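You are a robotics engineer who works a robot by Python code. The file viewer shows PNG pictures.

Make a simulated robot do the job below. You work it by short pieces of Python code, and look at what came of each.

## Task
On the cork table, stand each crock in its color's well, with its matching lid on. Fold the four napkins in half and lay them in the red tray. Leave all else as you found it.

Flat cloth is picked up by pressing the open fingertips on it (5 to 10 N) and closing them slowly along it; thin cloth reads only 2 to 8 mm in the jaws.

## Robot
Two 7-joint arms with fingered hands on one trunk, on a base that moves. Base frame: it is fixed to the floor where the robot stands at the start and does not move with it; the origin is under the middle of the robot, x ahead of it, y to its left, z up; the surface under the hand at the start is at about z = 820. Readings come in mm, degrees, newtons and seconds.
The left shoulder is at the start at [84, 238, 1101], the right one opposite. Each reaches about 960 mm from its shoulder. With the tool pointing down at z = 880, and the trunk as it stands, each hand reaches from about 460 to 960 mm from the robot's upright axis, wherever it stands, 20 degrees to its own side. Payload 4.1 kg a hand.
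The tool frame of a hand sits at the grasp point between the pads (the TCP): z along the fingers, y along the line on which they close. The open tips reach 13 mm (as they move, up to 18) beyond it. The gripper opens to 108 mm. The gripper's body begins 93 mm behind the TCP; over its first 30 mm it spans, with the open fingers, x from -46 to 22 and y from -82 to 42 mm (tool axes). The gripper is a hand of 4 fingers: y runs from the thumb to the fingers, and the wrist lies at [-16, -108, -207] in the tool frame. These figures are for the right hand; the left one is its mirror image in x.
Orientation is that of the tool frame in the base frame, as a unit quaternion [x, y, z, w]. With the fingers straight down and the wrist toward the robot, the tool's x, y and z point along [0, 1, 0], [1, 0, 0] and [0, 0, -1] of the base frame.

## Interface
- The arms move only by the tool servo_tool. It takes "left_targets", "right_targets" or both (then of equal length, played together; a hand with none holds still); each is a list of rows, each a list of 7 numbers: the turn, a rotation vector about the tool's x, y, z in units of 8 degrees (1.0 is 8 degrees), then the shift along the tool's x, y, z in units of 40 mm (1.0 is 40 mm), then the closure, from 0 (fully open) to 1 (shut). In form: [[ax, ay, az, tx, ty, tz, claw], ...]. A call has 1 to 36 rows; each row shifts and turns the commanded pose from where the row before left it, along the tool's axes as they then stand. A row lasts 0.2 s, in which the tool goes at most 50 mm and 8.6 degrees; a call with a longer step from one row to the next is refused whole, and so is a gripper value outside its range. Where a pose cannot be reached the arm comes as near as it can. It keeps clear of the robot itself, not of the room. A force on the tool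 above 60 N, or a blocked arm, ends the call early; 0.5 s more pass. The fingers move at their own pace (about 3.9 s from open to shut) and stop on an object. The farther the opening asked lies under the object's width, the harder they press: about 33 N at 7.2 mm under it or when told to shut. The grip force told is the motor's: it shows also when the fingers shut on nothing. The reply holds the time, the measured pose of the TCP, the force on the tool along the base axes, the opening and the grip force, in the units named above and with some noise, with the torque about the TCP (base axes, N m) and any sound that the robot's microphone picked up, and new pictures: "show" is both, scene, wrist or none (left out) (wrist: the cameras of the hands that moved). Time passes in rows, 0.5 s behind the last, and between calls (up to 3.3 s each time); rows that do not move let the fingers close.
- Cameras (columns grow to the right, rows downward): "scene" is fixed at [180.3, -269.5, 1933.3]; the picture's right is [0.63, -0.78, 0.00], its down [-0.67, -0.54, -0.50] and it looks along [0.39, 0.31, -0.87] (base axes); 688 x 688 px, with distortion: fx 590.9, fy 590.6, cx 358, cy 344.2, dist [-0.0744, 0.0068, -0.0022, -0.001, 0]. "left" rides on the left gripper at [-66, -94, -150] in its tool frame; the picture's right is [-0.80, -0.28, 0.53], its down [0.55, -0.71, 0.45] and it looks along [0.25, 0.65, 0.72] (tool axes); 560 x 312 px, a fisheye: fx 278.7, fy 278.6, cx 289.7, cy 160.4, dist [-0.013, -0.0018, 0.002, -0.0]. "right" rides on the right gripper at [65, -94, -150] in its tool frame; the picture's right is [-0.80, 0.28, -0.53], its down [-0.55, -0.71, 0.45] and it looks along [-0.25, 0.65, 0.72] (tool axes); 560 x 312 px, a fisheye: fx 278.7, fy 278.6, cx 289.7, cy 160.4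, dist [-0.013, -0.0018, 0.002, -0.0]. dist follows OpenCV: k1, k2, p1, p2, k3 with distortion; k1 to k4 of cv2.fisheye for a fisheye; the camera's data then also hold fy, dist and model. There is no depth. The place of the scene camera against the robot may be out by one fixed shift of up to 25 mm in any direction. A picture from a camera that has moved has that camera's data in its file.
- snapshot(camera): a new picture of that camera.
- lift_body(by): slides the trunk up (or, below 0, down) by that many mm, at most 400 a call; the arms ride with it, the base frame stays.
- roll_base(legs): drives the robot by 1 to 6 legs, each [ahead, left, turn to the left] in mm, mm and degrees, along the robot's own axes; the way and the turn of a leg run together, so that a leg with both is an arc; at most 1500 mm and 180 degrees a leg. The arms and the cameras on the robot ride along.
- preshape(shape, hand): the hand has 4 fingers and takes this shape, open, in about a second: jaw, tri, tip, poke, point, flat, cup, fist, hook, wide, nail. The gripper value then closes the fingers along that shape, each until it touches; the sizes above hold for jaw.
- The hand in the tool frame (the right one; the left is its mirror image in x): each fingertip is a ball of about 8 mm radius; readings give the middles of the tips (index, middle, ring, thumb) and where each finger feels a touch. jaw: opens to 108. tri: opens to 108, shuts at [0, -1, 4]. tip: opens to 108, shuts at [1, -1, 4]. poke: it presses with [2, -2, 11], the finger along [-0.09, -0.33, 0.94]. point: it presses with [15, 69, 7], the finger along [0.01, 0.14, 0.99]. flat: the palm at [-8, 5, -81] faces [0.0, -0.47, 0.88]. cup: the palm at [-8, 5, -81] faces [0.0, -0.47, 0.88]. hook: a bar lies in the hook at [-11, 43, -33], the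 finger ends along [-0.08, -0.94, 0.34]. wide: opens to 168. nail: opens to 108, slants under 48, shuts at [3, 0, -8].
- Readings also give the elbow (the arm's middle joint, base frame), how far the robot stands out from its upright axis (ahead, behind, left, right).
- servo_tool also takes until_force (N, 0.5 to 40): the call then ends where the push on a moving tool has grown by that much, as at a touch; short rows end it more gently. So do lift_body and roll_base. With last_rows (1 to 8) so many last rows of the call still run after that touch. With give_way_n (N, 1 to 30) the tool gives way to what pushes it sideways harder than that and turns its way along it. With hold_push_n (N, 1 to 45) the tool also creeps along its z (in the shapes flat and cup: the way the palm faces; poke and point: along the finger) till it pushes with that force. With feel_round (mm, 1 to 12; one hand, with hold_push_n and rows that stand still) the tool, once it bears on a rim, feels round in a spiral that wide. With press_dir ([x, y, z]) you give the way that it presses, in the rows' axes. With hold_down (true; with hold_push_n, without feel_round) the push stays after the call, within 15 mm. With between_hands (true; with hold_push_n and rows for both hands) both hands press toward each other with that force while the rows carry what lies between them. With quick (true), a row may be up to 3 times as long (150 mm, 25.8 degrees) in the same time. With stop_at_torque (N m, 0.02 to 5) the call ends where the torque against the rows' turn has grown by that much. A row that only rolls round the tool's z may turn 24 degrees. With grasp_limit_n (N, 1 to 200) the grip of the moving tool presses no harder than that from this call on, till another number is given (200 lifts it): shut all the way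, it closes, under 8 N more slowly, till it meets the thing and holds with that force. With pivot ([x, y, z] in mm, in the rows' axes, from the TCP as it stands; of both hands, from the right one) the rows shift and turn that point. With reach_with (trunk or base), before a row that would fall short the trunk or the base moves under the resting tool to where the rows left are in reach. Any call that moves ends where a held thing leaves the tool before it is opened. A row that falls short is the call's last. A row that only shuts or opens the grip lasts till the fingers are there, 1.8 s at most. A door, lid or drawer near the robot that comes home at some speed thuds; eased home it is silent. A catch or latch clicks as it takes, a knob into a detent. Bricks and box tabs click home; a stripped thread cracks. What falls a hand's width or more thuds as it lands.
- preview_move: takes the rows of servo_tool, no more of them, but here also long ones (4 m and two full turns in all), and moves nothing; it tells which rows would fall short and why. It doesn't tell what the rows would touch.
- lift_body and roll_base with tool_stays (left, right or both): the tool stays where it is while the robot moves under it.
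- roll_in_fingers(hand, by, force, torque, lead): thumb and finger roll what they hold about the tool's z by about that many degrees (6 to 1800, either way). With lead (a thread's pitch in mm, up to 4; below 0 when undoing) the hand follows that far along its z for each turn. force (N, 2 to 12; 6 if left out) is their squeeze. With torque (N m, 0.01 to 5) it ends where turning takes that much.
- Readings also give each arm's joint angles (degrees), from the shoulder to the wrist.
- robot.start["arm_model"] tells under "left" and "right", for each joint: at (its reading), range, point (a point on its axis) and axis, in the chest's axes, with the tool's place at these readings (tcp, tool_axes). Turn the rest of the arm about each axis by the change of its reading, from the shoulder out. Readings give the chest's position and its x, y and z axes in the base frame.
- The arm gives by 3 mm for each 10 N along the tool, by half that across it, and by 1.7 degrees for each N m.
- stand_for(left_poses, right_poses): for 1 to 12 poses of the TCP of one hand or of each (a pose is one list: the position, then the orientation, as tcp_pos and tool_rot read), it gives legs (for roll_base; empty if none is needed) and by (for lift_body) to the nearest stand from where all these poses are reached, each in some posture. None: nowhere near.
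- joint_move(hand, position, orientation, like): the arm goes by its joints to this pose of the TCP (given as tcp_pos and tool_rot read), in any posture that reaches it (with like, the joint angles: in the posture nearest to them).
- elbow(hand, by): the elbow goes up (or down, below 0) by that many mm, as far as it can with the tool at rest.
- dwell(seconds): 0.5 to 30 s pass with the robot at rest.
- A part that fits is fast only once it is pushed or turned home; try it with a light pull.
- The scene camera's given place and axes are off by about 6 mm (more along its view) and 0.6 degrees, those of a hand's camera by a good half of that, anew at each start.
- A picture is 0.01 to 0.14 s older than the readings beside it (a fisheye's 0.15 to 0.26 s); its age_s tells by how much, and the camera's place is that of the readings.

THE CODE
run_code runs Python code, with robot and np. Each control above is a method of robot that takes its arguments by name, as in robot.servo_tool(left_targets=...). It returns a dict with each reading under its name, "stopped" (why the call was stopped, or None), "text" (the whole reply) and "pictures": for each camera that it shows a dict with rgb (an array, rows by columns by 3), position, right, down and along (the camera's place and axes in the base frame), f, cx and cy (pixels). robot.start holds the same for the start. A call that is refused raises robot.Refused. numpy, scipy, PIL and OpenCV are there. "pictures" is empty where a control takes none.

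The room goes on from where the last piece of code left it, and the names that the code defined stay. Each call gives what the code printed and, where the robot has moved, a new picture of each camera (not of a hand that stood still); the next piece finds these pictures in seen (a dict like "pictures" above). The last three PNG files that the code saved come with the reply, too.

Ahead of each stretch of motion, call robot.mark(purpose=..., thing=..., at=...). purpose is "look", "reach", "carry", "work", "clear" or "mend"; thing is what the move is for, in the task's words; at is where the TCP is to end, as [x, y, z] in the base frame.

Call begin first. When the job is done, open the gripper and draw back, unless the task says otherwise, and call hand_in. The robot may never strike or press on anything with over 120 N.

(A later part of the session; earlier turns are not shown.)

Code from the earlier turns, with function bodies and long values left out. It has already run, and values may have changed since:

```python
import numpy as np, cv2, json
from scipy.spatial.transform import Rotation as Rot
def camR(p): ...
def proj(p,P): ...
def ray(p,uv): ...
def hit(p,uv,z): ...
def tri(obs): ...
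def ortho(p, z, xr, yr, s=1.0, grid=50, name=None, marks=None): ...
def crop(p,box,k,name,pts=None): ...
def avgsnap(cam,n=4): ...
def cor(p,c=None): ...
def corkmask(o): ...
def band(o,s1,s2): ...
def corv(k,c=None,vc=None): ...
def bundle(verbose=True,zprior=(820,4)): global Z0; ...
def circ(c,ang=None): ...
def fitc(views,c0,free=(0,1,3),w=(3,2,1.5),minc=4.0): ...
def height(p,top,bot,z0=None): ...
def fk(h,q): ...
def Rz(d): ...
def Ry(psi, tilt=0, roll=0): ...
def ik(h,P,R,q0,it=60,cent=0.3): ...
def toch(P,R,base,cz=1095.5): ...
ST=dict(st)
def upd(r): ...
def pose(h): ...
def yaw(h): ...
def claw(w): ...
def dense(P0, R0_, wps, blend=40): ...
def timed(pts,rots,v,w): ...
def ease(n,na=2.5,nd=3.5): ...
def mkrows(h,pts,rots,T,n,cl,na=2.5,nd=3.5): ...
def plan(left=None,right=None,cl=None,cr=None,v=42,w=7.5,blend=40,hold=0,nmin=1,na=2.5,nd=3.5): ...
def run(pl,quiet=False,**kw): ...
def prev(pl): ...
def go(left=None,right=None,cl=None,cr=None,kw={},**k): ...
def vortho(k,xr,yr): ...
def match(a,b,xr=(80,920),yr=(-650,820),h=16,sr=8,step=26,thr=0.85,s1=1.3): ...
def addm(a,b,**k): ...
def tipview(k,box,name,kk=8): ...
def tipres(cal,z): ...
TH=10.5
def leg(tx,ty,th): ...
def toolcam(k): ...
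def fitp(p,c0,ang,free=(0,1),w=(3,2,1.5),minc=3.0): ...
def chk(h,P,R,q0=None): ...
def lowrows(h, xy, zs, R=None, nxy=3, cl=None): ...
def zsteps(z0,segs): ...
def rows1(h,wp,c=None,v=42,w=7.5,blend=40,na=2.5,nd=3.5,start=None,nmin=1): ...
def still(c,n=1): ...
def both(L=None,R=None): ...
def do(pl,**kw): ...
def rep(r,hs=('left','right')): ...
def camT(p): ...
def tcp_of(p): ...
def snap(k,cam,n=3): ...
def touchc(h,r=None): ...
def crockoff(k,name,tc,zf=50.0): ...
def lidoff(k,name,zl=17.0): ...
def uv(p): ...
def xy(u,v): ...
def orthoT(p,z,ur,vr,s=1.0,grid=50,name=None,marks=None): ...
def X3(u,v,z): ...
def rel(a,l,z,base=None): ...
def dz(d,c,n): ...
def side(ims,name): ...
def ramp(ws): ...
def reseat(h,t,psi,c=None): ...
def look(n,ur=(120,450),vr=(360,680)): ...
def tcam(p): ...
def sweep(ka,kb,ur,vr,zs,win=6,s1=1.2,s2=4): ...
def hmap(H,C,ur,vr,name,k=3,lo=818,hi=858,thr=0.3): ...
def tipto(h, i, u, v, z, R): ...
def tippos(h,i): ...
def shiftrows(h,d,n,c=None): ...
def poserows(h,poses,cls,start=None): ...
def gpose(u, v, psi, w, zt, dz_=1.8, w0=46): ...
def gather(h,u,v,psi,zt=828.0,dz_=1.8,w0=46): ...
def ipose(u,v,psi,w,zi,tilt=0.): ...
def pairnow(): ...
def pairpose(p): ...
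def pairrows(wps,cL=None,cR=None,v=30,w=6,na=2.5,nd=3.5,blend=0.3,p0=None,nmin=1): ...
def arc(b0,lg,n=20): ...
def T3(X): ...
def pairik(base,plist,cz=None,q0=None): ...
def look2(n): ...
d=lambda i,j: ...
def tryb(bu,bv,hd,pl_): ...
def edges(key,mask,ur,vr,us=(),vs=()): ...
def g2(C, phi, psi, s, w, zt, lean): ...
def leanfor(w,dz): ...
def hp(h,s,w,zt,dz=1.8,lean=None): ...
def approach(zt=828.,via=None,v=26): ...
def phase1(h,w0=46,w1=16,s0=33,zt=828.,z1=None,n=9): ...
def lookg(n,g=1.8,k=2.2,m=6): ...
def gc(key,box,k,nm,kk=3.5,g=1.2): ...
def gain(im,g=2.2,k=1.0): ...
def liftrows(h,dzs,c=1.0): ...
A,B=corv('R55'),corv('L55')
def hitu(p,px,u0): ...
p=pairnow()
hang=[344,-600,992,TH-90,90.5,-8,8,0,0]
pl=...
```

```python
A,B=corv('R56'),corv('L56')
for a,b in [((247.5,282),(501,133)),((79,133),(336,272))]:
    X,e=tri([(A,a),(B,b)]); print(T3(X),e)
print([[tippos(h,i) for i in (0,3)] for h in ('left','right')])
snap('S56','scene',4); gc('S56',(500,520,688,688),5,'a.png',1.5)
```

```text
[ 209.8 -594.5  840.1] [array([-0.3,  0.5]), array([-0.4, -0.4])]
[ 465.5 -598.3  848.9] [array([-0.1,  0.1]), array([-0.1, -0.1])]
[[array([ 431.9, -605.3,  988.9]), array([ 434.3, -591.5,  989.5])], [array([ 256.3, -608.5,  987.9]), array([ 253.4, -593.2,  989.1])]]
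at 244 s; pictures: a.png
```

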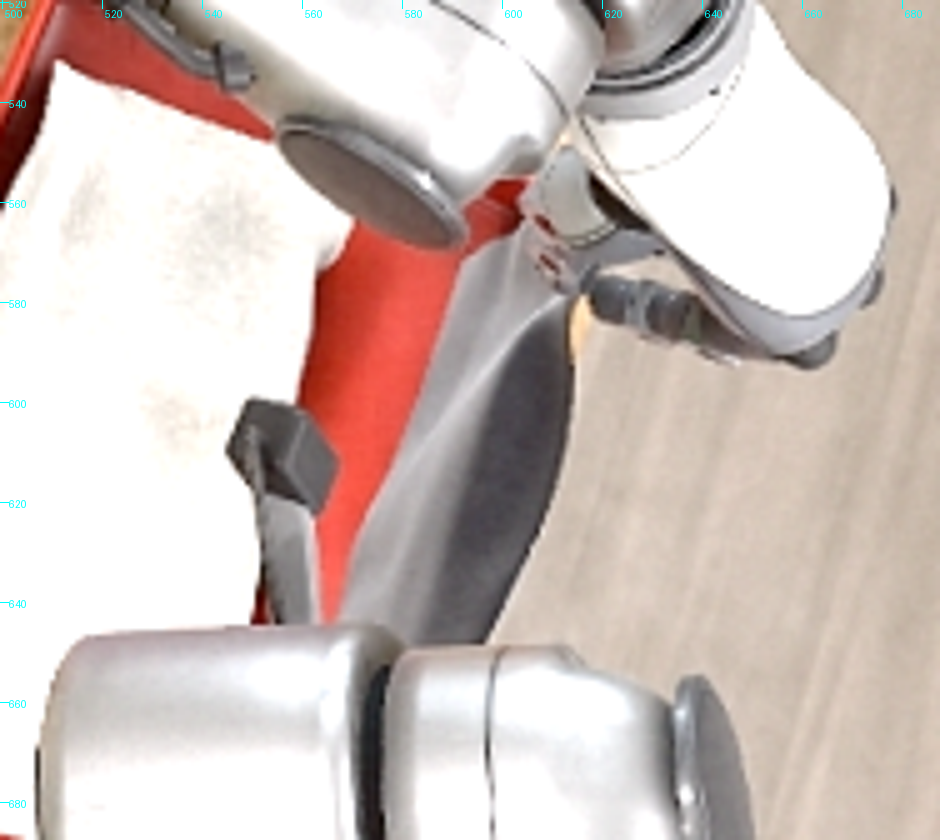

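```python
ph=TH-90
def W_(v,z,t=0,u=347,d=90.8): return [u,v,z,ph,d,-8,8,t,0]
end=W_(-501,860,14)
pl=pairrows([W_(-607,980),W_(-601,967),W_(-601,949),W_(-562,912,5),W_(-522,874,11),end],v=11,w=4,nd=3,blend=0.4)
print(len(pl['left_targets']))
robot.mark(purpose='carry',thing='black napkin',at=[float(x) for x in pairpose(end)[1][0]])
r=do(pl); lookg(57,1.3,1.6); snap('S57','scene',4); gc('S57',(420,480,688,688),4,'c.png',1.5)
```

```text
19
t 248.6 stopped: None
  left [ 520.4 -413.6  860.2] yaw -87.3 z [ 0.038 -0.239 -0.97 ] F [2.4, -0.1, 2.1] w 1.5 g 7.8 
     q [41.1, 52.9, -51.7, 98.1, 60.6, -35.1, 3.1] elb [418.0, 70.0, 1071.0] 
     tips [[-1.5, 5.4, 3.8], [9.4, -3.2, -63.0], [27.4, -5.2, -71.5], [-1.1, -8.6, 3.2]] touch None mean None
  right [ 343.  -445.   860.6] yaw -71.0 z [ 0.048 -0.231 -0.972] F [-0.8, 0.0, -0.8] w 4.6 g 7.6 
     q [96.4, 6.2, -106.3, 78.6, -122.6, 87.5, -50.0] elb [109.0, -493.0, 1251.0] 
     tips [[1.7, 7.5, 2.6], [-9.7, -2.9, -63.0], [-27.0, -5.4, -69.3], [0.9, -8.1, 1.4]] touch None mean None
settled by [ 0.   0.4 -0.1]
settled by [ 0.6 -0.2 -0.1]
at 249 s; pictures: scene, right, left, a.png, b.png, c.png
```

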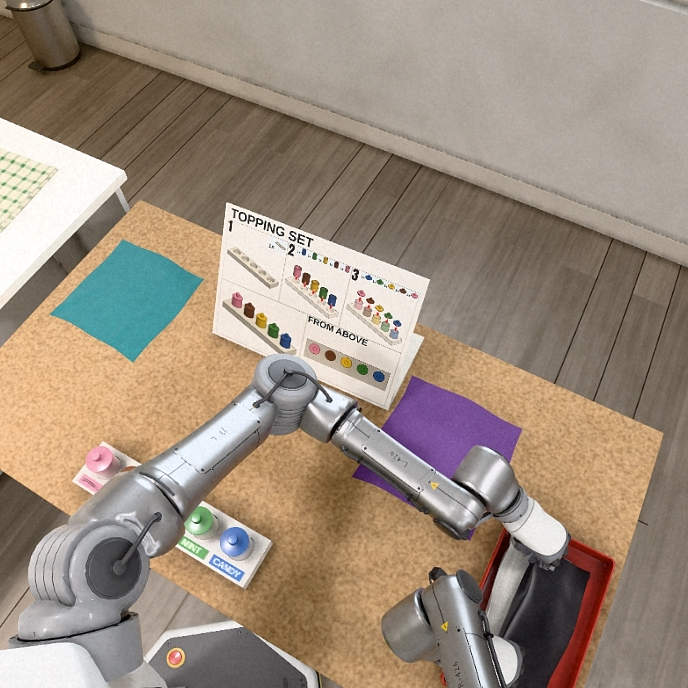

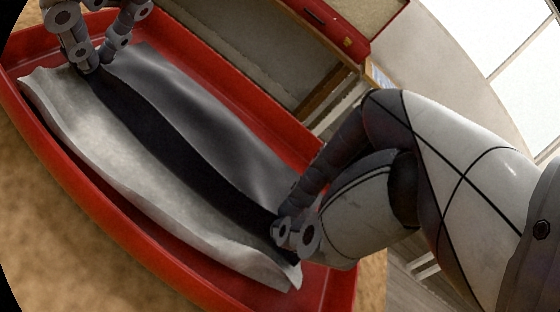

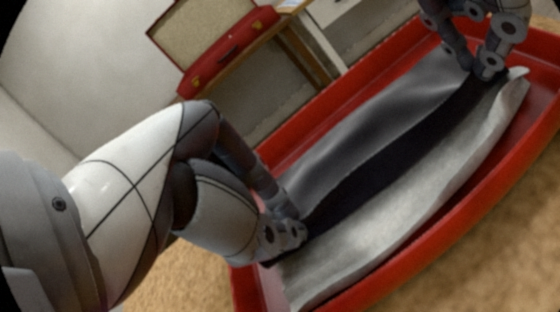

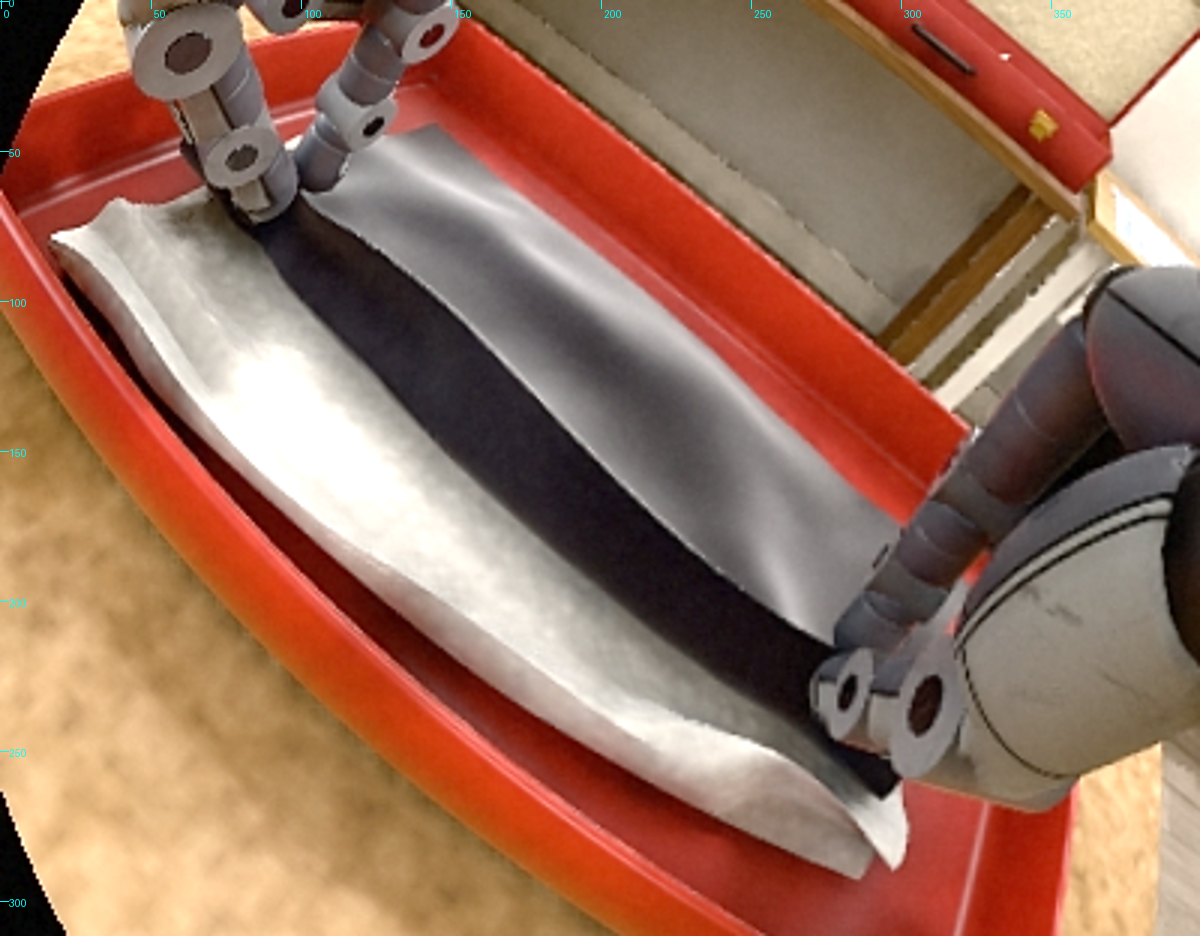

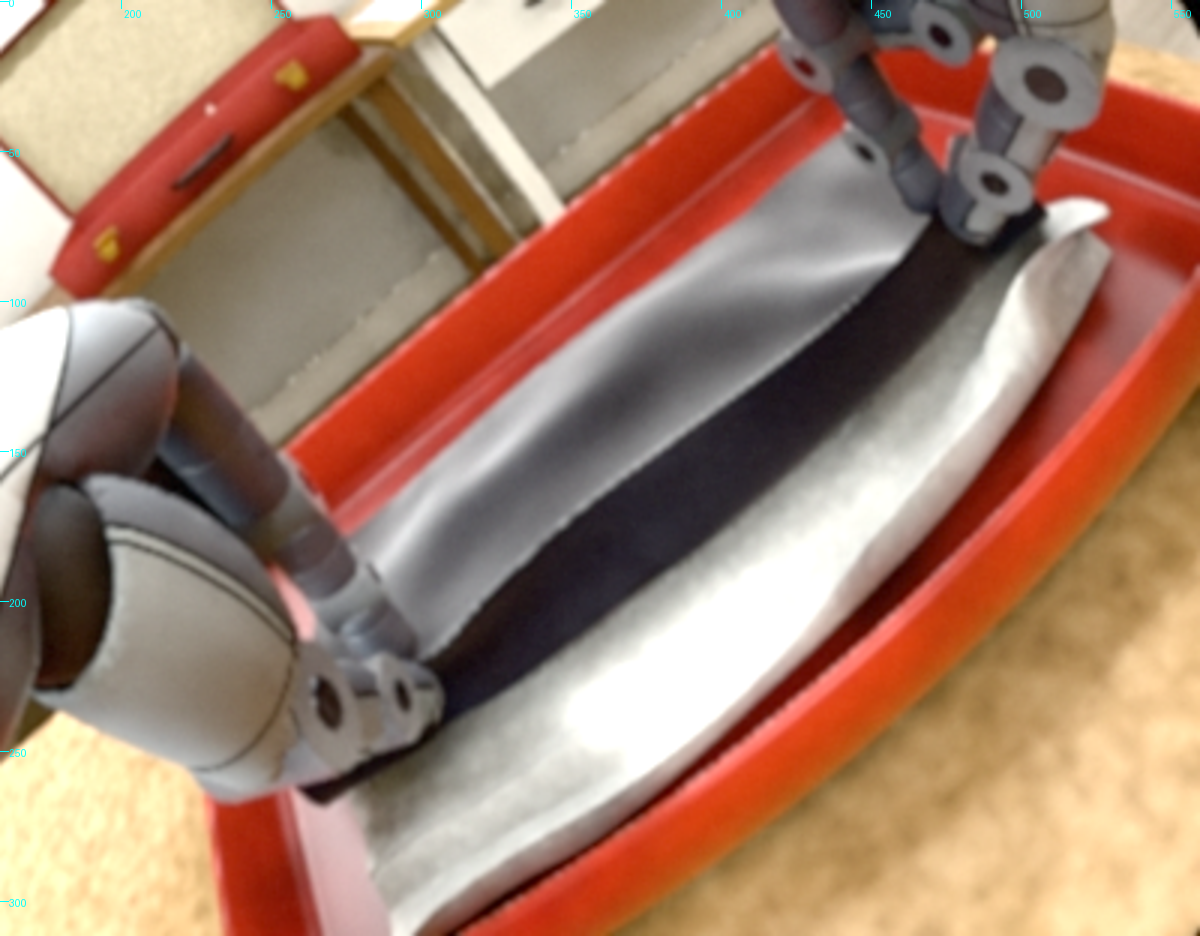

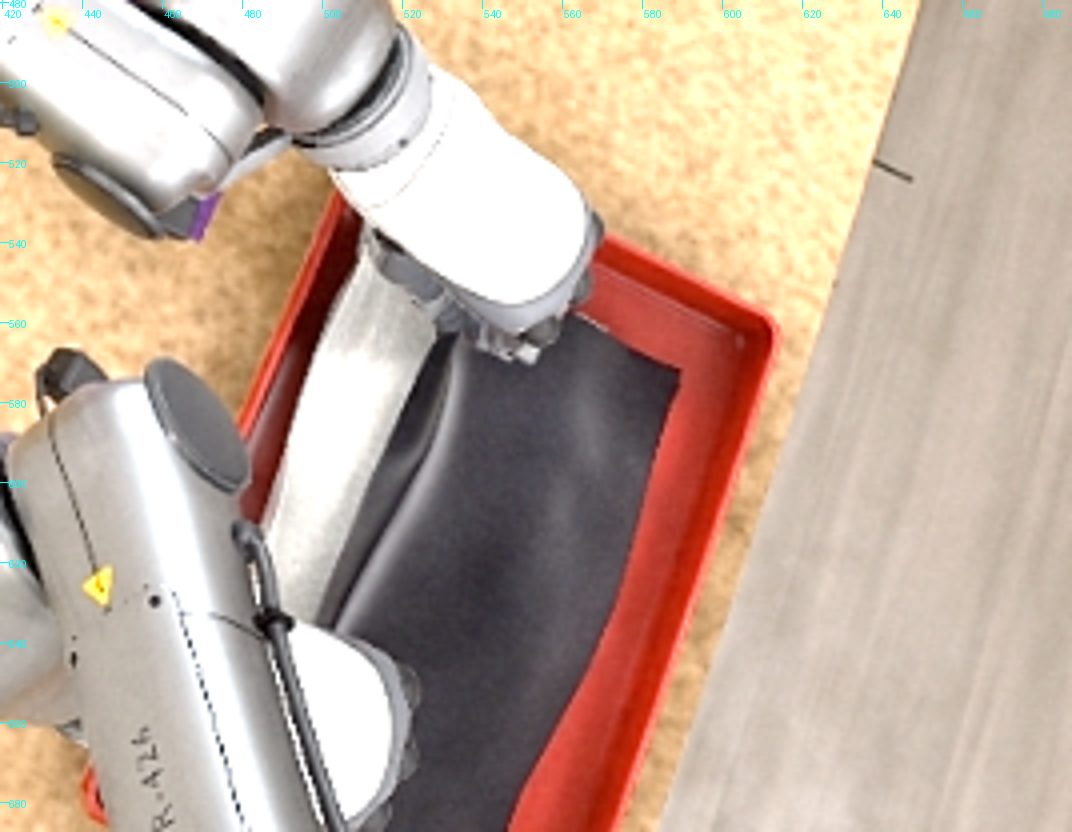

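```python
p=pairnow(); p[7]=14
a=W_(-490,856,16); a2=W_(-492,856,16)
pl0=pairrows([a],p0=p,v=8,nmin=2,na=1,nd=1.5)
pl1=pairrows([a2],cL=claw(24),cR=claw(24),p0=a,nmin=4,na=1,nd=1)
c=[350,-425,955,TH-84,90,-8,8,3,0]
pl2=pairrows([W_(-470,885,14),c],cL=lambda i,n:claw(24 if i<3 else 46),cR=lambda i,n:claw(24 if i<3 else 46),p0=a2,v=18)
pl={k:pl0[k]+pl1[k]+pl2[k] for k in pl1}
robot.mark(purpose='clear',thing='black napkin',at=[float(x) for x in pairpose(c)[1][0]])
r=do(pl); lookg(58,1.3,1.6); snap('S58','scene',4)
side([gain(orthoT(corv(k),830,(170,520),(-650,-410),2.2),1.3,1.6) for k in ('L58','R58','S58')],'c.png')
```

```text
t 253.1 stopped: None
  left [ 506.6 -328.   955.1] yaw -81.6 z [ 0.014 -0.055 -0.998] F [0.1, 1.3, 0.0] w 43.9 g 0.1 
     q [44.4, 67.8, -48.6, 115.5, 65.2, -51.3, 17.4] elb [433.0, 131.0, 1152.0] 
     tips [[-0.2, 30.4, 4.1], [10.0, -3.5, -51.1], [27.1, -7.8, -60.5], [2.9, -31.1, 2.7]] touch None mean None
  right [ 335.  -380.3  955.2] yaw -65.7 z [ 0.024 -0.046 -0.999] F [-1.0, 0.5, -1.4] w 43.7 g 0.1 
     q [103.7, 13.0, -95.8, 88.5, -112.4, 86.6, -56.1] elb [93.0, -512.0, 1318.0] 
     tips [[0.6, 30.4, 4.4], [-10.2, -4.5, -50.7], [-27.5, -7.7, -59.6], [-3.7, -31.3, 3.2]] touch None mean None
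settled by [ 0.4  0.2 -0.1]
at 253 s; pictures: scene, right, left, a.png, b.png, c.png
```

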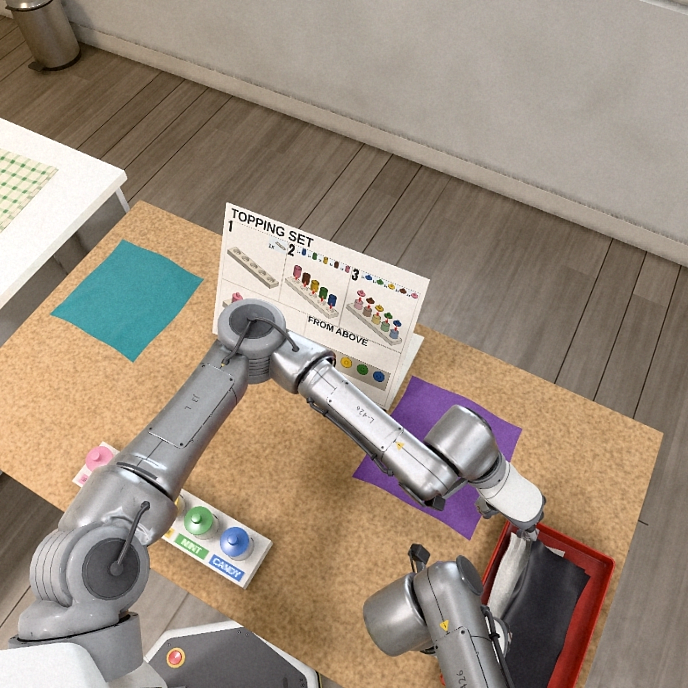

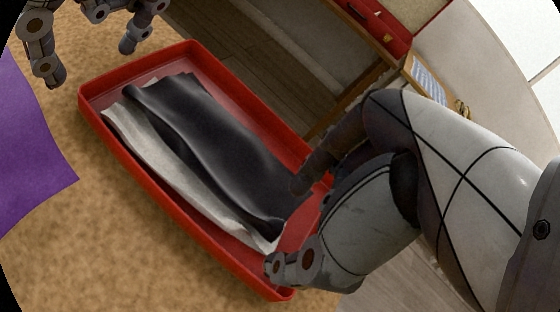

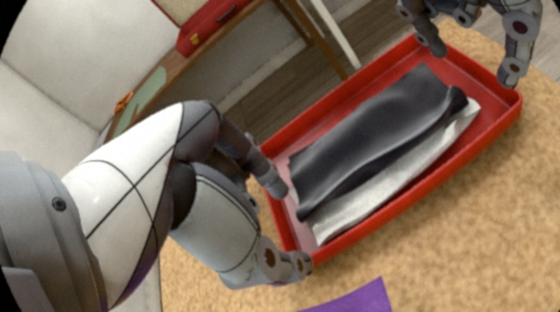

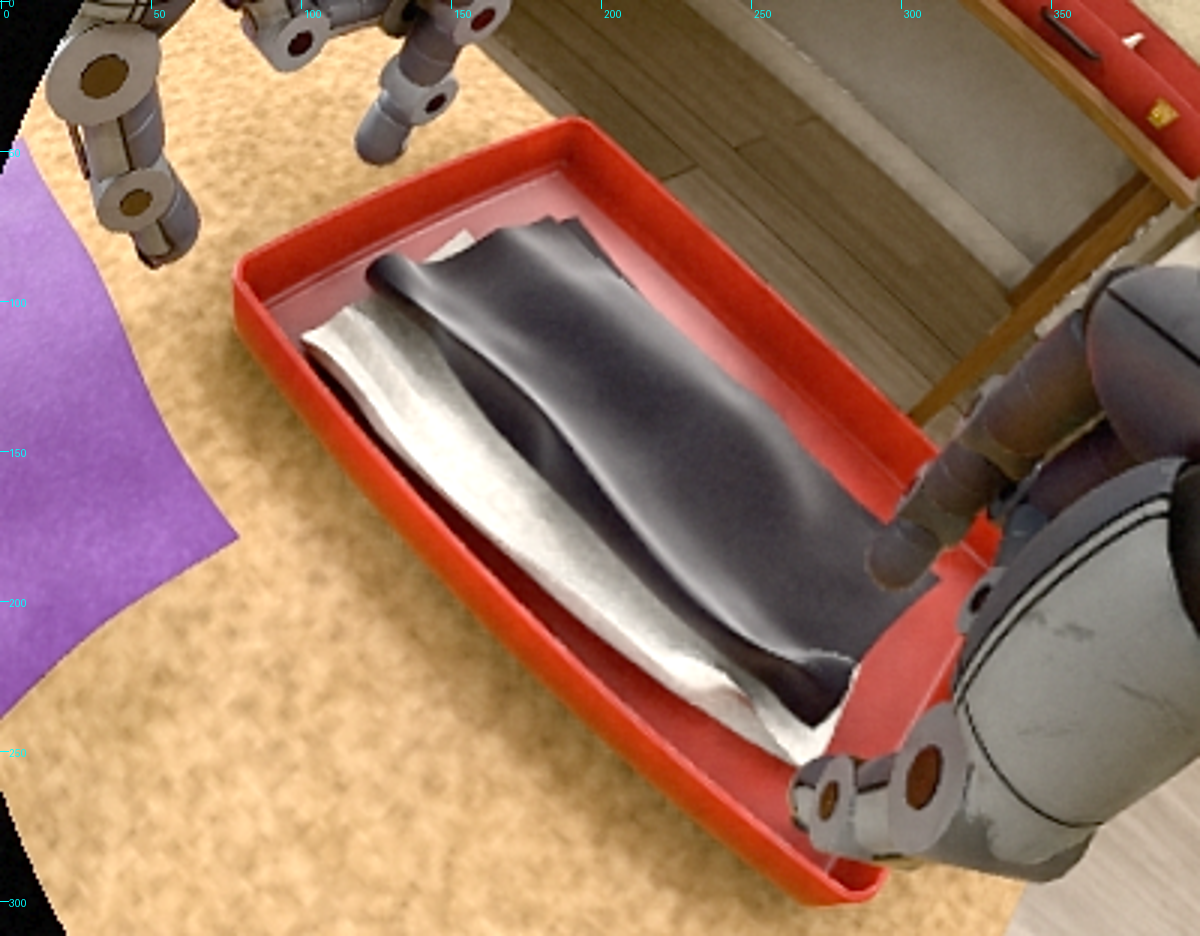

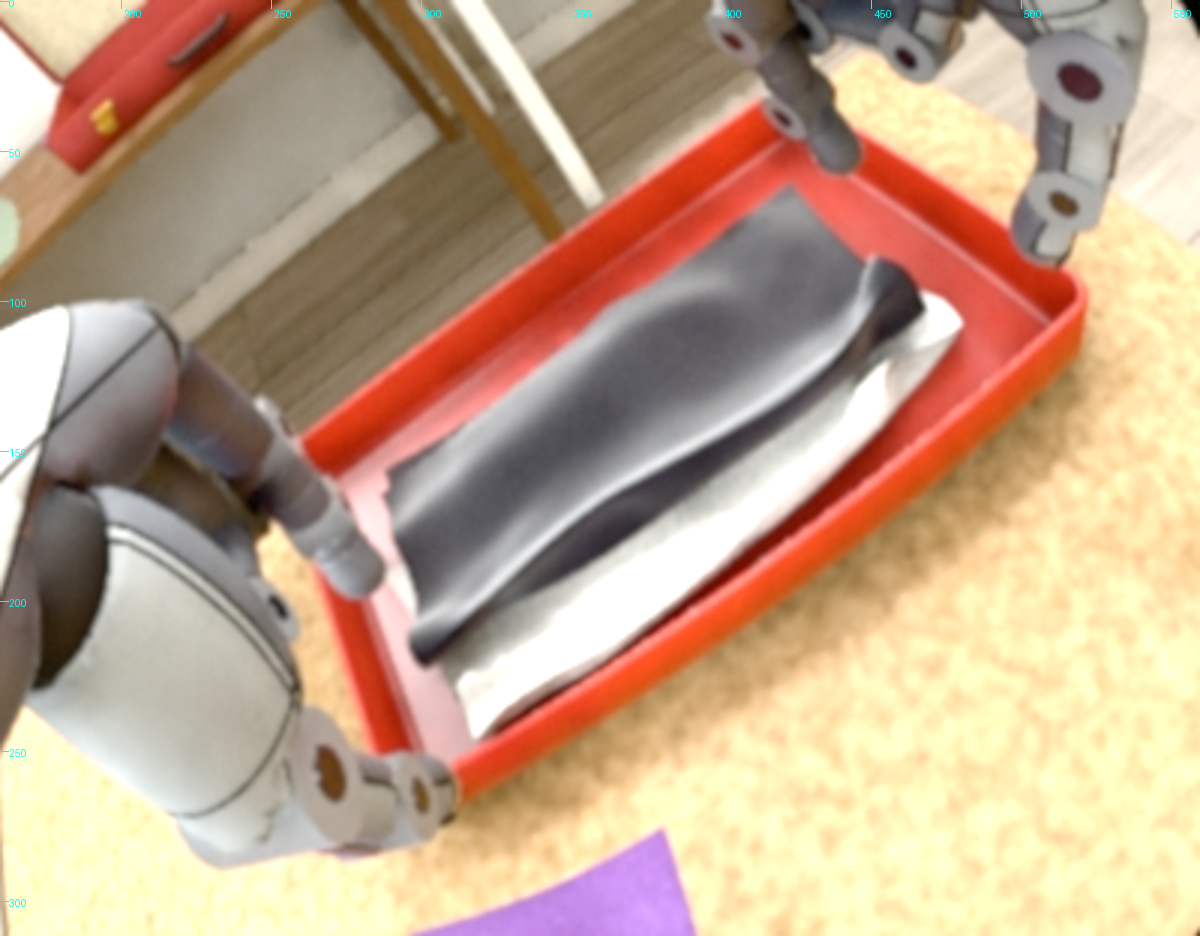

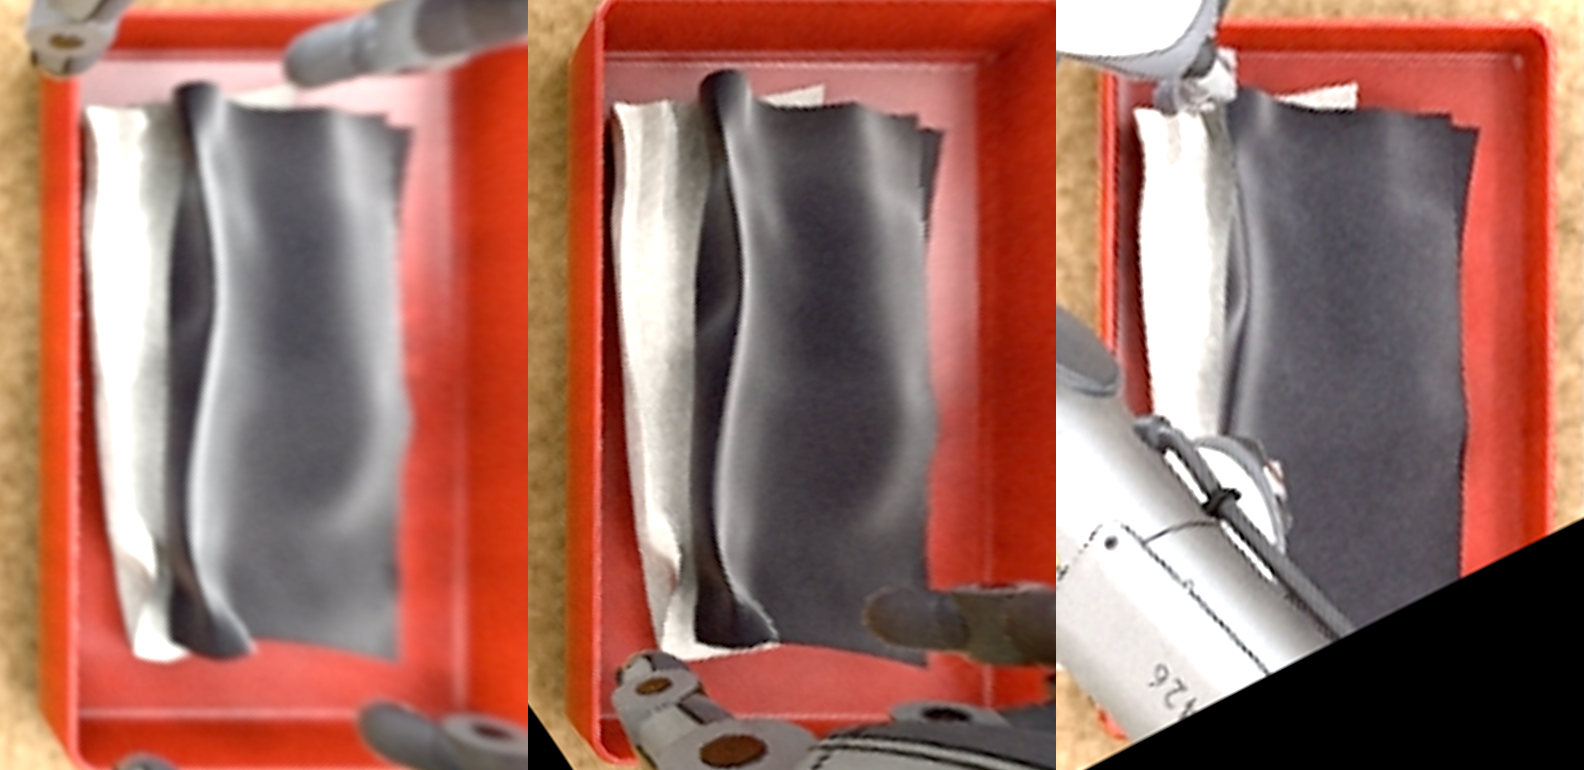

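```python
pur=[553,-273.5,835,TH-1.6,89.5,-8,8,-2,0]
for b in [(-163.5,-62.5,-25),(-163.5,-62.5,-15),(-130,-90,-22),(-130,-130,-15),(-140,-200,-8)]:
    tryb(*b,[[500,-300,950,TH-25,90,-8,8,0,0],[545,-275,900,TH-1.6,90,-8,8,0,0],pur,[520,-290,1005,TH-10,90,-8,8,0,0]])
print(robot.stand_for(left_poses=[[*map(float,pairpose(pur)[0][0]),*Rot.from_matrix(pairpose(pur)[0][1]).as_quat()]],right_poses=[[*map(float,pairpose(pur)[1][0]),*Rot.from_matrix(pairpose(pur)[1][1]).as_quat()]])['text'])
```

```text
base -163.5 -62.5 -25
 l [ 58  48 -62 106  41 -71  63] e0 m38 elb [ 374  184 1129] r [  94   37  -98   80 -113   50 -111] e0 m49 elb [ 115 -547 1300]
 l [ 59  48 -72 104  34 -78  90] e0 m37 elb [ 375  182 1130] r [  82   26  -90   52  -92   37 -165] e0 m7 elb [ 143 -510 1207]
 l [ 56  45 -75  96  32 -72  89] e0 m43 elb [ 366  173 1101] r [  76   19  -86   40  -91   37 -172] e9 m0 elb [ 150 -478 1152]
 l [ 74  55 -78 111  48 -75  86] e0 m33 elb [ 390  186 1229] r [  94   37  -93   70  -96   45 -143] e0 m29 elb [ 116 -546 1302]
base -163.5 -62.5 -15
 l [ 64  34 -65  96  42 -70  57] e0 m45 elb [ 344  175 1122] r [  91   51  -97   91 -118   54 -104] e0 m46 elb [ 137 -570 1304]
 l [ 64  34 -74  94  34 -77  84] e0 m38 elb [ 342  174 1117] r [  83   42  -96   66  -96   34 -152] e0 m20 elb [ 170 -538 1241]
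 l [ 61  31 -76  86  33 -70  83] e0 m45 elb [ 332  163 1088] r [  77   36  -94   56  -94   32 -159] e0 m13 elb [ 180 -516 1188]
 l [ 78  41 -78 102  48 -74  81] e0 m41 elb [ 362  181 1218] r [  93   52  -95   81 -101   45 -135] e0 m37 elb [ 136 -569 1318]
base -130 -90 -22
 l [ 58  49 -64 112  40 -73  66] e0 m32 elb [ 393  189 1130] r [  94   42  -97   92 -119   56 -100] e0 m45 elb [ 154 -582 1310]
 l [ 60  49 -75 111  33 -80  93] e0 m33 elb [ 395  185 1135] r [  88   33  -99   68  -98   34 -145] e0 m27 elb [ 183 -552 1251]
 l [ 56  46 -77 103  30 -73  92] e0 m41 elb [ 386  178 1102] r [  81   27  -98   58  -96   32 -152] e0 m20 elb [ 192 -531 1198]
 l [ 75  56 -80 118  47 -76  90] e0 m26 elb [ 410  187 1236] r [  96   43  -96   83 -103   46 -130] e0 m42 elb [ 150 -582 1327]
base -130 -130 -15
 l [ 60  45 -64 110  41 -71  61] e0 m34 elb [ 363  181 1124] r [  94   46  -97   99 -122   61  -92] e0 m42 elb [ 193 -610 1314]
 l [ 61  45 -75 108  33 -78  88] e0 m36 elb [ 364  180 1125] r [  89   39 -101   77 -108   36 -130] e0 m42 elb [ 218 -583 1269]
 l [ 57  42 -77 101  30 -72  87] e0 m43 elb [ 355  171 1094] r [  83   34 -102   68 -106   32 -134] e0 m38 elb [ 230 -563 1223]
 l [ 76  51 -79 116  47 -75  85] e0 m28 elb [ 381  184 1227] r [  96   49  -95   91 -109   50 -119] e0 m52 elb [ 183 -615 1333]
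base -140 -200 -8
 l [ 59  43 -63 108  44 -68  52] e0 m36 elb [ 313  162 1120] r [  95   46  -98  102 -122   66  -83] e0 m42 elb [ 241 -631 1321]
 l [ 59  43 -71 106  33 -75  78] e0 m38 elb [ 309  162 1110] r [  88   41  -99   82 -116   42 -118] e0 m48 elb [ 255 -618 1271]
 l [ 56  40 -74  98  31 -68  77] e0 m46 elb [ 303  150 1083] r [  83   36 -101   73 -115   38 -120] e0 m46 elb [ 265 -597 1227]
 l [ 73  50 -74 113  47 -72  75] e0 m31 elb [ 329  172 1210] r [  96   50  -94   95 -113   56 -109] e0 m49 elb [ 226 -649 1335]
legs: [[150.0, 75.0, 0.0], [0.0, 0.0, 15.0]]
by: 0.0
at 253 s; pictures: scene
```

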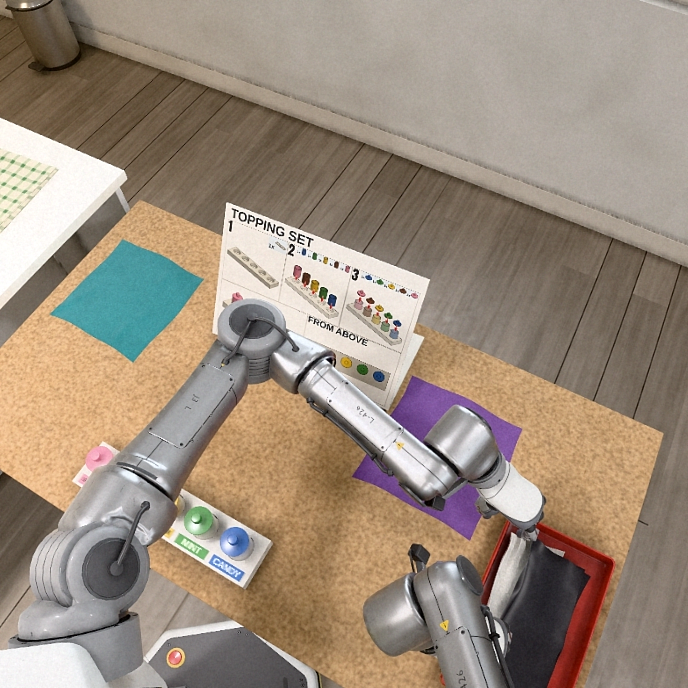

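```python
seq=[[530,-280,930,TH-25,90,-8,8,0,0],pur,[520,-290,1010,TH-10,90,-8,8,0,0],[420,-470,1020,TH-55,90,-8,8,0,0],W_(-600,1000),W_(-540,920,8),W_(-485,868,16),[350,-425,955,TH-84,90,-8,8,3,0]]
for b in [(-110,-200,-25),(-110,-170,-30),(-110,-200,-35),(-100,-240,-25)]: tryb(*b,seq)
```

```text
base -110 -200 -25
 l [ 39  67 -51 122  40 -65  58] e0 m22 elb [ 365  193 1129] r [ 100   20 -100   84 -117   59  -90] e0 m43 elb [ 225 -583 1306]
 l [ 35  59 -59 117  24 -75  84] e0 m27 elb [ 355  172 1074] r [  87   15 -102   60 -105   35 -133] e0 m38 elb [ 231 -575 1211]
 l [ 56  74 -63 133  44 -78  83] e0 m11 elb [ 387  185 1213] r [ 102   29  -96   84 -107   51 -115] e0 m51 elb [ 198 -625 1344]
 l [ 72  51 -69 115  58 -61  47] e0 m29 elb [ 446   27 1208] r [ 107   47 -101  114 -112   78  -65] e0 m30 elb [ 119 -704 1393]
 l [ 81  25 -70  85  82 -54   2] e0 m48 elb [ 427 -153 1203] r [ 107   53 -109  119 -103   87  -37] e0 m25 elb [  87 -730 1396]
 l [ 66  33 -70  97  70 -43   3] e0 m47 elb [ 431  -66 1127] r [ 105   30 -117  115 -105   89  -18] e0 m26 elb [ 192 -633 1351]
 l [ 54  40 -68 103  64 -33  -2] e0 m41 elb [ 412    9 1074] r [ 103   11 -122  105 -100   91   -9] e0 m24 elb [ 243 -527 1302]
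 l [ 61  49 -65 117  67 -52  13] e0 m27 elb [ 433   45 1147] r [ 113   21 -112  115  -95   84  -17] e0 m29 elb [ 212 -556 1392]
base -110 -170 -30
 l [ 36  70 -50 123  39 -66  62] e0 m21 elb [ 386  200 1134] r [ 100   18  -99   80 -115   55  -96] e0 m41 elb [ 198 -567 1301]
 l [ 32  62 -58 118  24 -76  88] e0 m26 elb [ 378  178 1079] r [  86   11 -100   54  -99   34 -145] e0 m27 elb [ 204 -552 1196]
 l [ 54  76 -62 134  44 -80  87] e0 m10 elb [ 409  188 1219] r [ 102   26  -96   80 -103   48 -122] e0 m49 elb [ 172 -604 1338]
 l [ 70  54 -69 116  57 -62  50] e0 m28 elb [ 462   27 1209] r [ 106   45  -99  110 -112   75  -71] e0 m34 elb [  85 -686 1385]
 l [ 80  28 -70  84  81 -54   4] e0 m51 elb [ 437 -152 1203] r [ 106   51 -108  114 -105   86  -44] e0 m29 elb [  51 -710 1390]
 l [ 65  36 -70  97  68 -43   6] e0 m47 elb [ 444  -65 1128] r [ 104   30 -115  112 -107   88  -24] e0 m27 elb [ 154 -626 1349]
 l [ 52  42 -68 104  60 -32   3] e0 m40 elb [ 428   11 1075] r [ 104   11 -121  103 -103   91  -14] e0 m24 elb [ 213 -525 1303]
 l [ 60  52 -64 117  65 -52  16] e0 m27 elb [ 450   45 1149] r [ 113   21 -111  113  -98   84  -23] e0 m31 elb [ 179 -554 1390]
base -110 -200 -35
 l [ 23  80 -41 128  39 -60  64] e0 m16 elb [ 377  196 1167] r [ 102    8  -98   73 -113   55  -98] e0 m31 elb [ 189 -563 1295]
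 l [ 19  69 -48 123  23 -74  88] e0 m21 elb [ 368  174 1091] r [  86    1  -97   45  -97   36 -150] e0 m22 elb [ 191 -545 1180]
 l [ 34  85 -43 139  44 -78  84] e0 m5 elb [ 391  186 1217] r [ 105   16  -95   74 -101   48 -124] e0 m39 elb [ 167 -601 1333]
 l [ 59  62 -58 124  56 -67  48] e0 m20 elb [ 465   25 1184] r [ 109   35 -100  105 -110   74  -70] e0 m39 elb [  89 -684 1393]
 l [ 73  38 -65  96  76 -57   9] e0 m48 elb [ 462 -152 1183] r [ 109   41 -108  111 -102   84  -42] e0 m31 elb [  59 -709 1399]
 l [ 58  46 -64 107  64 -45   9] e0 m37 elb [ 458  -64 1116] r [ 108   20 -115  107 -104   86  -25] e0 m29 elb [ 151 -620 1354]
 l [ 44  51 -63 111  56 -32   5] e0 m33 elb [ 435   12 1073] r [ 106    3 -119   98 -100   90  -17] e0 m25 elb [ 199 -525 1303]
 l [ 52  62 -59 125  64 -51  17] e0 m19 elb [ 454   45 1151] r [ 116   13 -109  108  -94   82  -24] e0 m33 elb [ 168 -550 1392]
base -100 -240 -25
 l [ 33  72 -47 125  41 -63  57] e0 m19 elb [ 351  188 1140] r [ 102   16 -100   84 -116   60  -86] e0 m39 elb [ 245 -592 1310]
 l [ 28  63 -54 120  23 -73  82] e0 m24 elb [ 340  167 1076] r [  89   11 -102   62 -109   37 -126] e0 m34 elb [ 249 -591 1215]
 l [ 47  78 -54 136  44 -78  80] e0 m8 elb [ 370  182 1206] r [ 104   25  -95   85 -108   53 -110] e0 m48 elb [ 219 -639 1349]
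 l [ 66  55 -64 122  57 -64  46] e0 m22 elb [ 447   26 1193] r [ 110   41 -102  115 -109   79  -58] e0 m29 elb [ 152 -711 1406]
 l [ 77  30 -68  95  79 -56   6] e0 m49 elb [ 448 -152 1193] r [ 110   47 -110  121 -100   87  -30] e0 m23 elb [ 125 -740 1407]
 l [ 62  38 -69 105  67 -45   5] e0 m39 elb [ 441  -65 1119] r [ 107   24 -117  115 -100   88  -13] e0 m27 elb [ 221 -630 1355]
 l [ 50  45 -67 110  62 -33  -1] e0 m34 elb [ 415   10 1072] r [ 105    5 -121  104  -95   91   -6] e0 m24 elb [ 259 -525 1301]
 l [ 57  55 -63 123  67 -52  13] e0 m21 elb [ 433   45 1146] r [ 116   15 -111  114  -90   83  -13] e0 m30 elb [ 231 -551 1395]
at 253 s; pictures: none, as the robot has not moved
```

```python
lg=leg(*xy(-125,-180),TH-25); print(lg)
b0=ST['robot x, y, heading']
for b in arc(b0,lg,4):
    f=lambda P: uv(np.r_[np.array(b[:2])+Rz(b[2]-b0[2])[:2,:2]@(P[:2]-np.array(b0[:2])),0]).round()
    print(uv(np.r_[b[:2],0]).round(),round(b[2]-TH),f(pose('left')[0]),f(pose('right')[0]))
robot.mark(purpose='reach',thing='purple napkin',at=[float(x) for x in X3(545,-363,833)])
r=upd(robot.roll_base(legs=[lg])); rep(r,['left','right']); print(ST['robot x, y, heading'],uv(np.r_[ST['robot x, y, heading'][:2],0]),pairnow().round(1))
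snap('R59','right',2); snap('L59','left',2); snap('S59','scene',2)
side([orthoT(corv(k),821.5,(400,710),(-420,-110),1.8) for k in ('L59','R59','S59')],'a.png')
side([gain(orthoT(corv(k),830,(170,520),(-650,-410),2.2),1.3,1.6) for k in ('L59','R59','S59')],'c.png')
```

```text
[104.68715426053599, -68.13485459833466, 27.6]
[-164.  -62.] -53 [ 439. -415.] [ 260. -435.]
[-159.  -93.] -46 [ 481. -371.] [ 306. -412.]
[-151. -124.] -39 [ 518. -322.] [ 349. -384.]
[-140. -153.] -32 [ 548. -269.] [ 388. -351.]
[-125. -180.] -25 [ 572. -213.] [ 423. -314.]
t 255.3 stopped: None
  left [ 600.6 -103.8  954.5] yaw -53.9 z [ 0.038 -0.04  -0.998] F [-0.4, 3.0, 1.5] w 43.9 g 0.0 
     q [44.4, 67.8, -48.6, 115.4, 65.2, -51.3, 17.4] elb [322.0, 269.0, 1152.0] 
     tips [[-0.2, 30.4, 4.1], [10.0, -3.5, -51.1], [27.1, -7.8, -60.5], [2.9, -31.1, 2.7]] touch None mean None
  right [ 473.5 -230.2  955.1] yaw -38.2 z [ 0.042 -0.031 -0.999] F [-1.3, 1.0, -0.3] w 43.7 g 0.0 
     q [103.7, 13.0, -95.8, 88.4, -112.4, 86.6, -56.2] elb [319.0, -459.0, 1319.0] 
     tips [[0.6, 30.4, 4.4], [-10.2, -4.5, -50.7], [-27.5, -7.7, -59.6], [-3.7, -31.3, 3.2]] touch None mean None
[-88.6, -204.8, -14.3] [-124.43822043 -185.22453751] [ 497.6 -262.1  954.8  -45.2   89.6   -8.7    7.     0.    -0.3]
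settled by [ 0.3  0.2 -0.1]
at 255 s; pictures: scene, right, left, a.png, c.png
```

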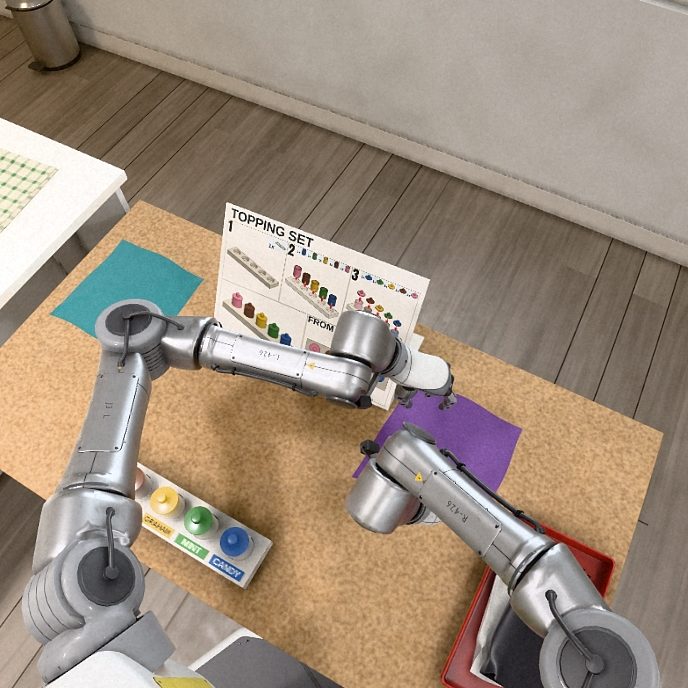

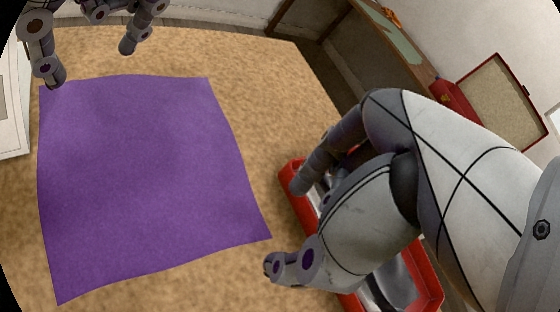

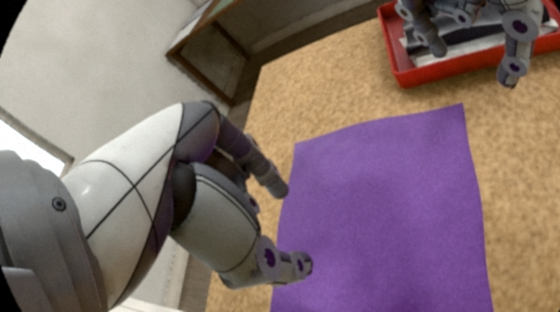

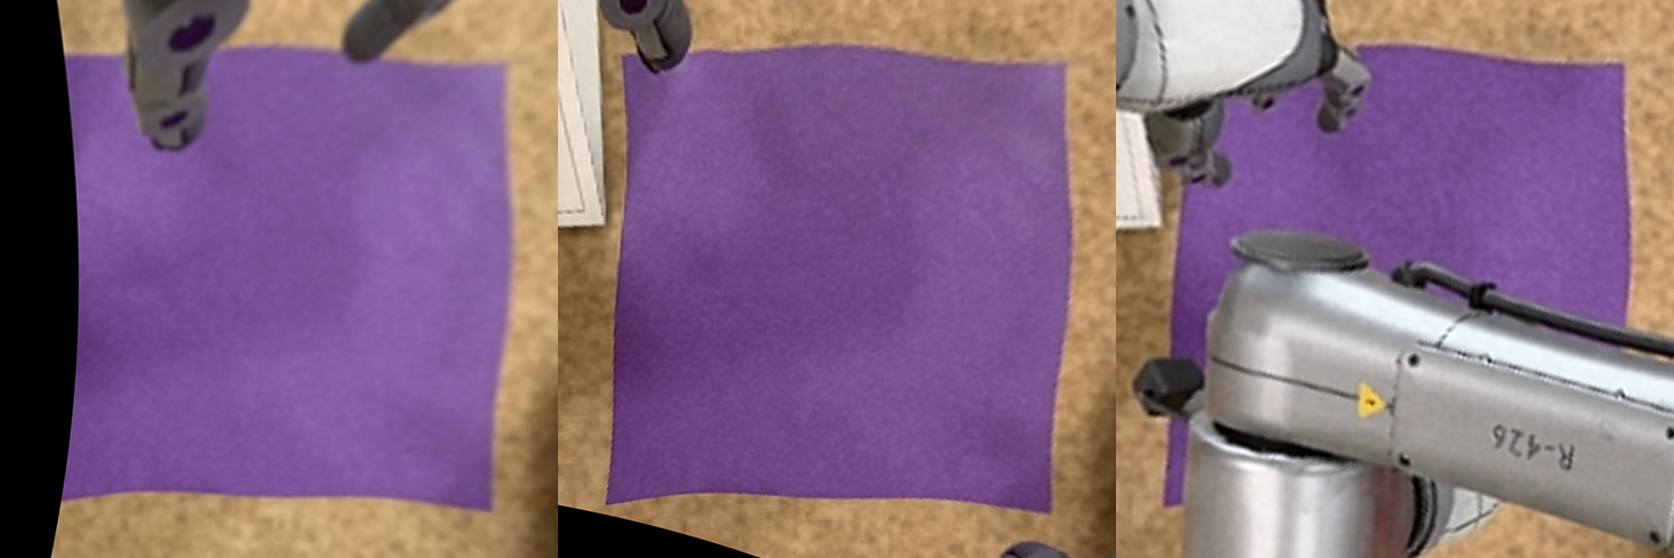

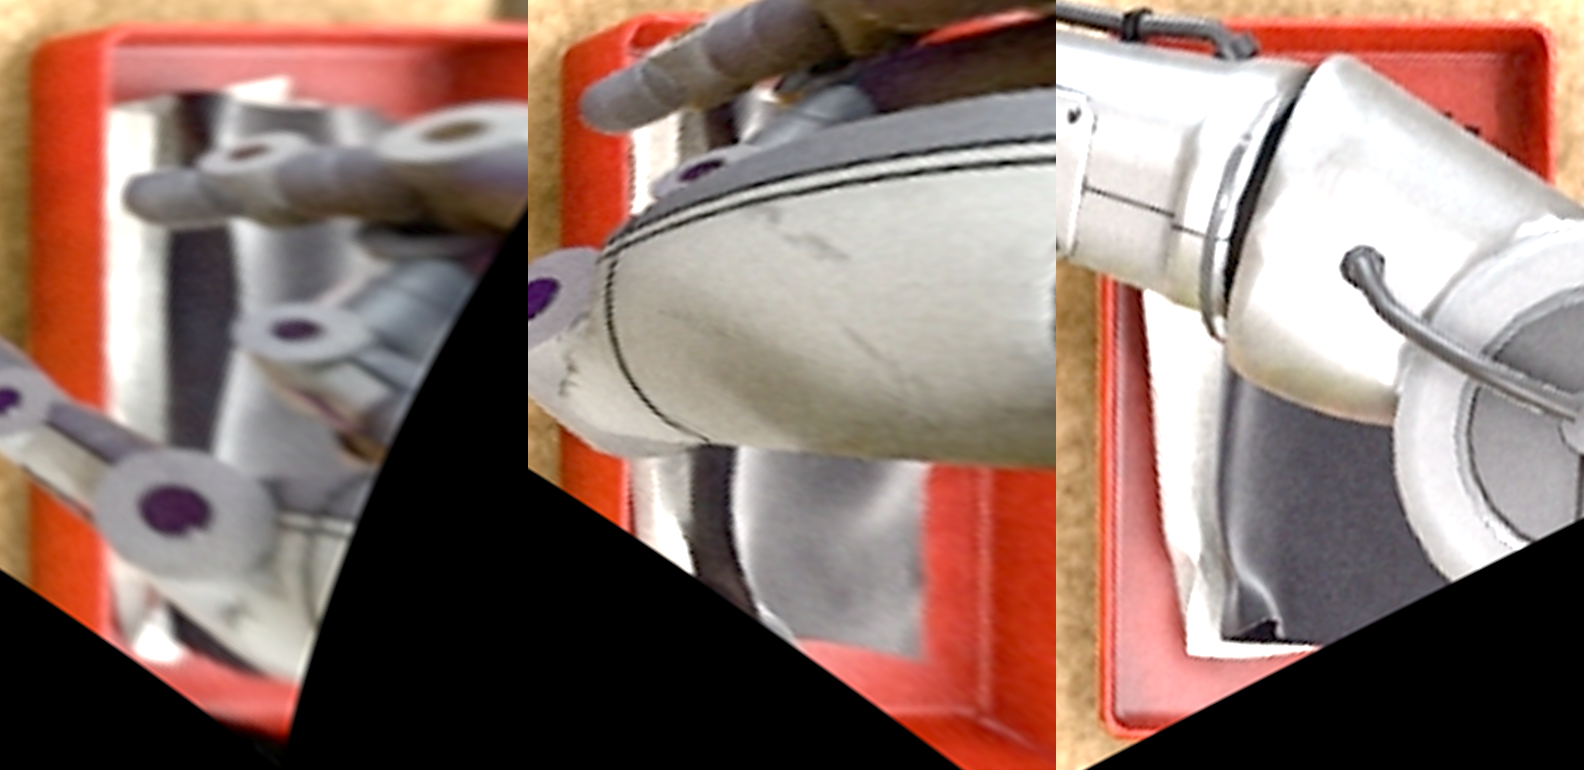

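```python
NAP=dict(C={'left':(556,-184),'right':(550.8,-363)},phi=TH-1.7); S0=26
def approach2(via=(),zt=828.,v=26,w=6):
    PL,PR=hp('left',S0,46,840)[0],hp('right',S0,46,840)[0]; C=(PL+PR)/2; d=PL-PR
    hov=[*uv(C),C[2],NAP['phi'],np.hypot(*d[:2])/2,-8,8,-1.6,0]; top=list(hov); top[2]+=38
    pl=pairrows(list(via)+[top,hov],cL=claw(46),cR=claw(46),v=v,w=w,nd=2.5,blend=0.45)
    for h,st in zip(('left','right'),pairpose(hov)):
        pl[h+'_targets']+=poserows(h,[hp(h,S0,46,z) for z in (835,831.5,829,zt)],[claw(46)]*4,start=st)+still(claw(46),2)
    return pl
pl=approach2(); print(len(pl['left_targets']))
robot.mark(purpose='reach',thing='purple napkin',at=[float(x) for x in hp('right',S0,46,828)[0]])
r=do(pl); print([[tippos(h,i) for i in (0,3)] for h in ('left','right')])
```

```text
19
t 259.1 stopped: None
  left [574.5 -77.4 833.6] yaw 0.6 z [-0.02  -0.003 -1.   ] F [1.6, -0.6, 8.4] w 45.8 g 0.1 
     q [30.9, 53.1, -51.6, 114.9, 21.3, -78.9, 77.6] elb [293.0, 231.0, 1034.0] 
     tips [[-0.2, 30.4, 4.1], [10.0, -3.5, -51.1], [27.1, -7.8, -60.5], [2.9, -31.1, 2.7]] touch [[-3.2, 33.3, 12.6], None, None, None] mean [1.53, -0.58, 7.93]
  right [ 604.2 -261.3  834.1] yaw 16.7 z [-0.017  0.    -1.   ] F [0.2, -0.9, 6.3] w 44.3 g 0.0 
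     q [85.6, 17.6, -98.9, 60.8, -107.5, 35.2, -134.8] elb [315.0, -527.0, 1206.0] 
     tips [[0.6, 30.4, 4.4], [-10.2, -4.5, -50.7], [-27.5, -7.7, -59.6], [-3.7, -31.3, 3.2]] touch [[2.8, 32.9, 12.2], None, None, None] mean [0.39, -1.02, 6.4]
[[array([ 580.6, -186.2,  828.9]), array([ 520.6, -172.6,  831.5])], [array([ 576.5, -363.1,  829.2]), array([ 515.7, -374.1,  831.4])]]
at 259 s; pictures: scene, right, left
```

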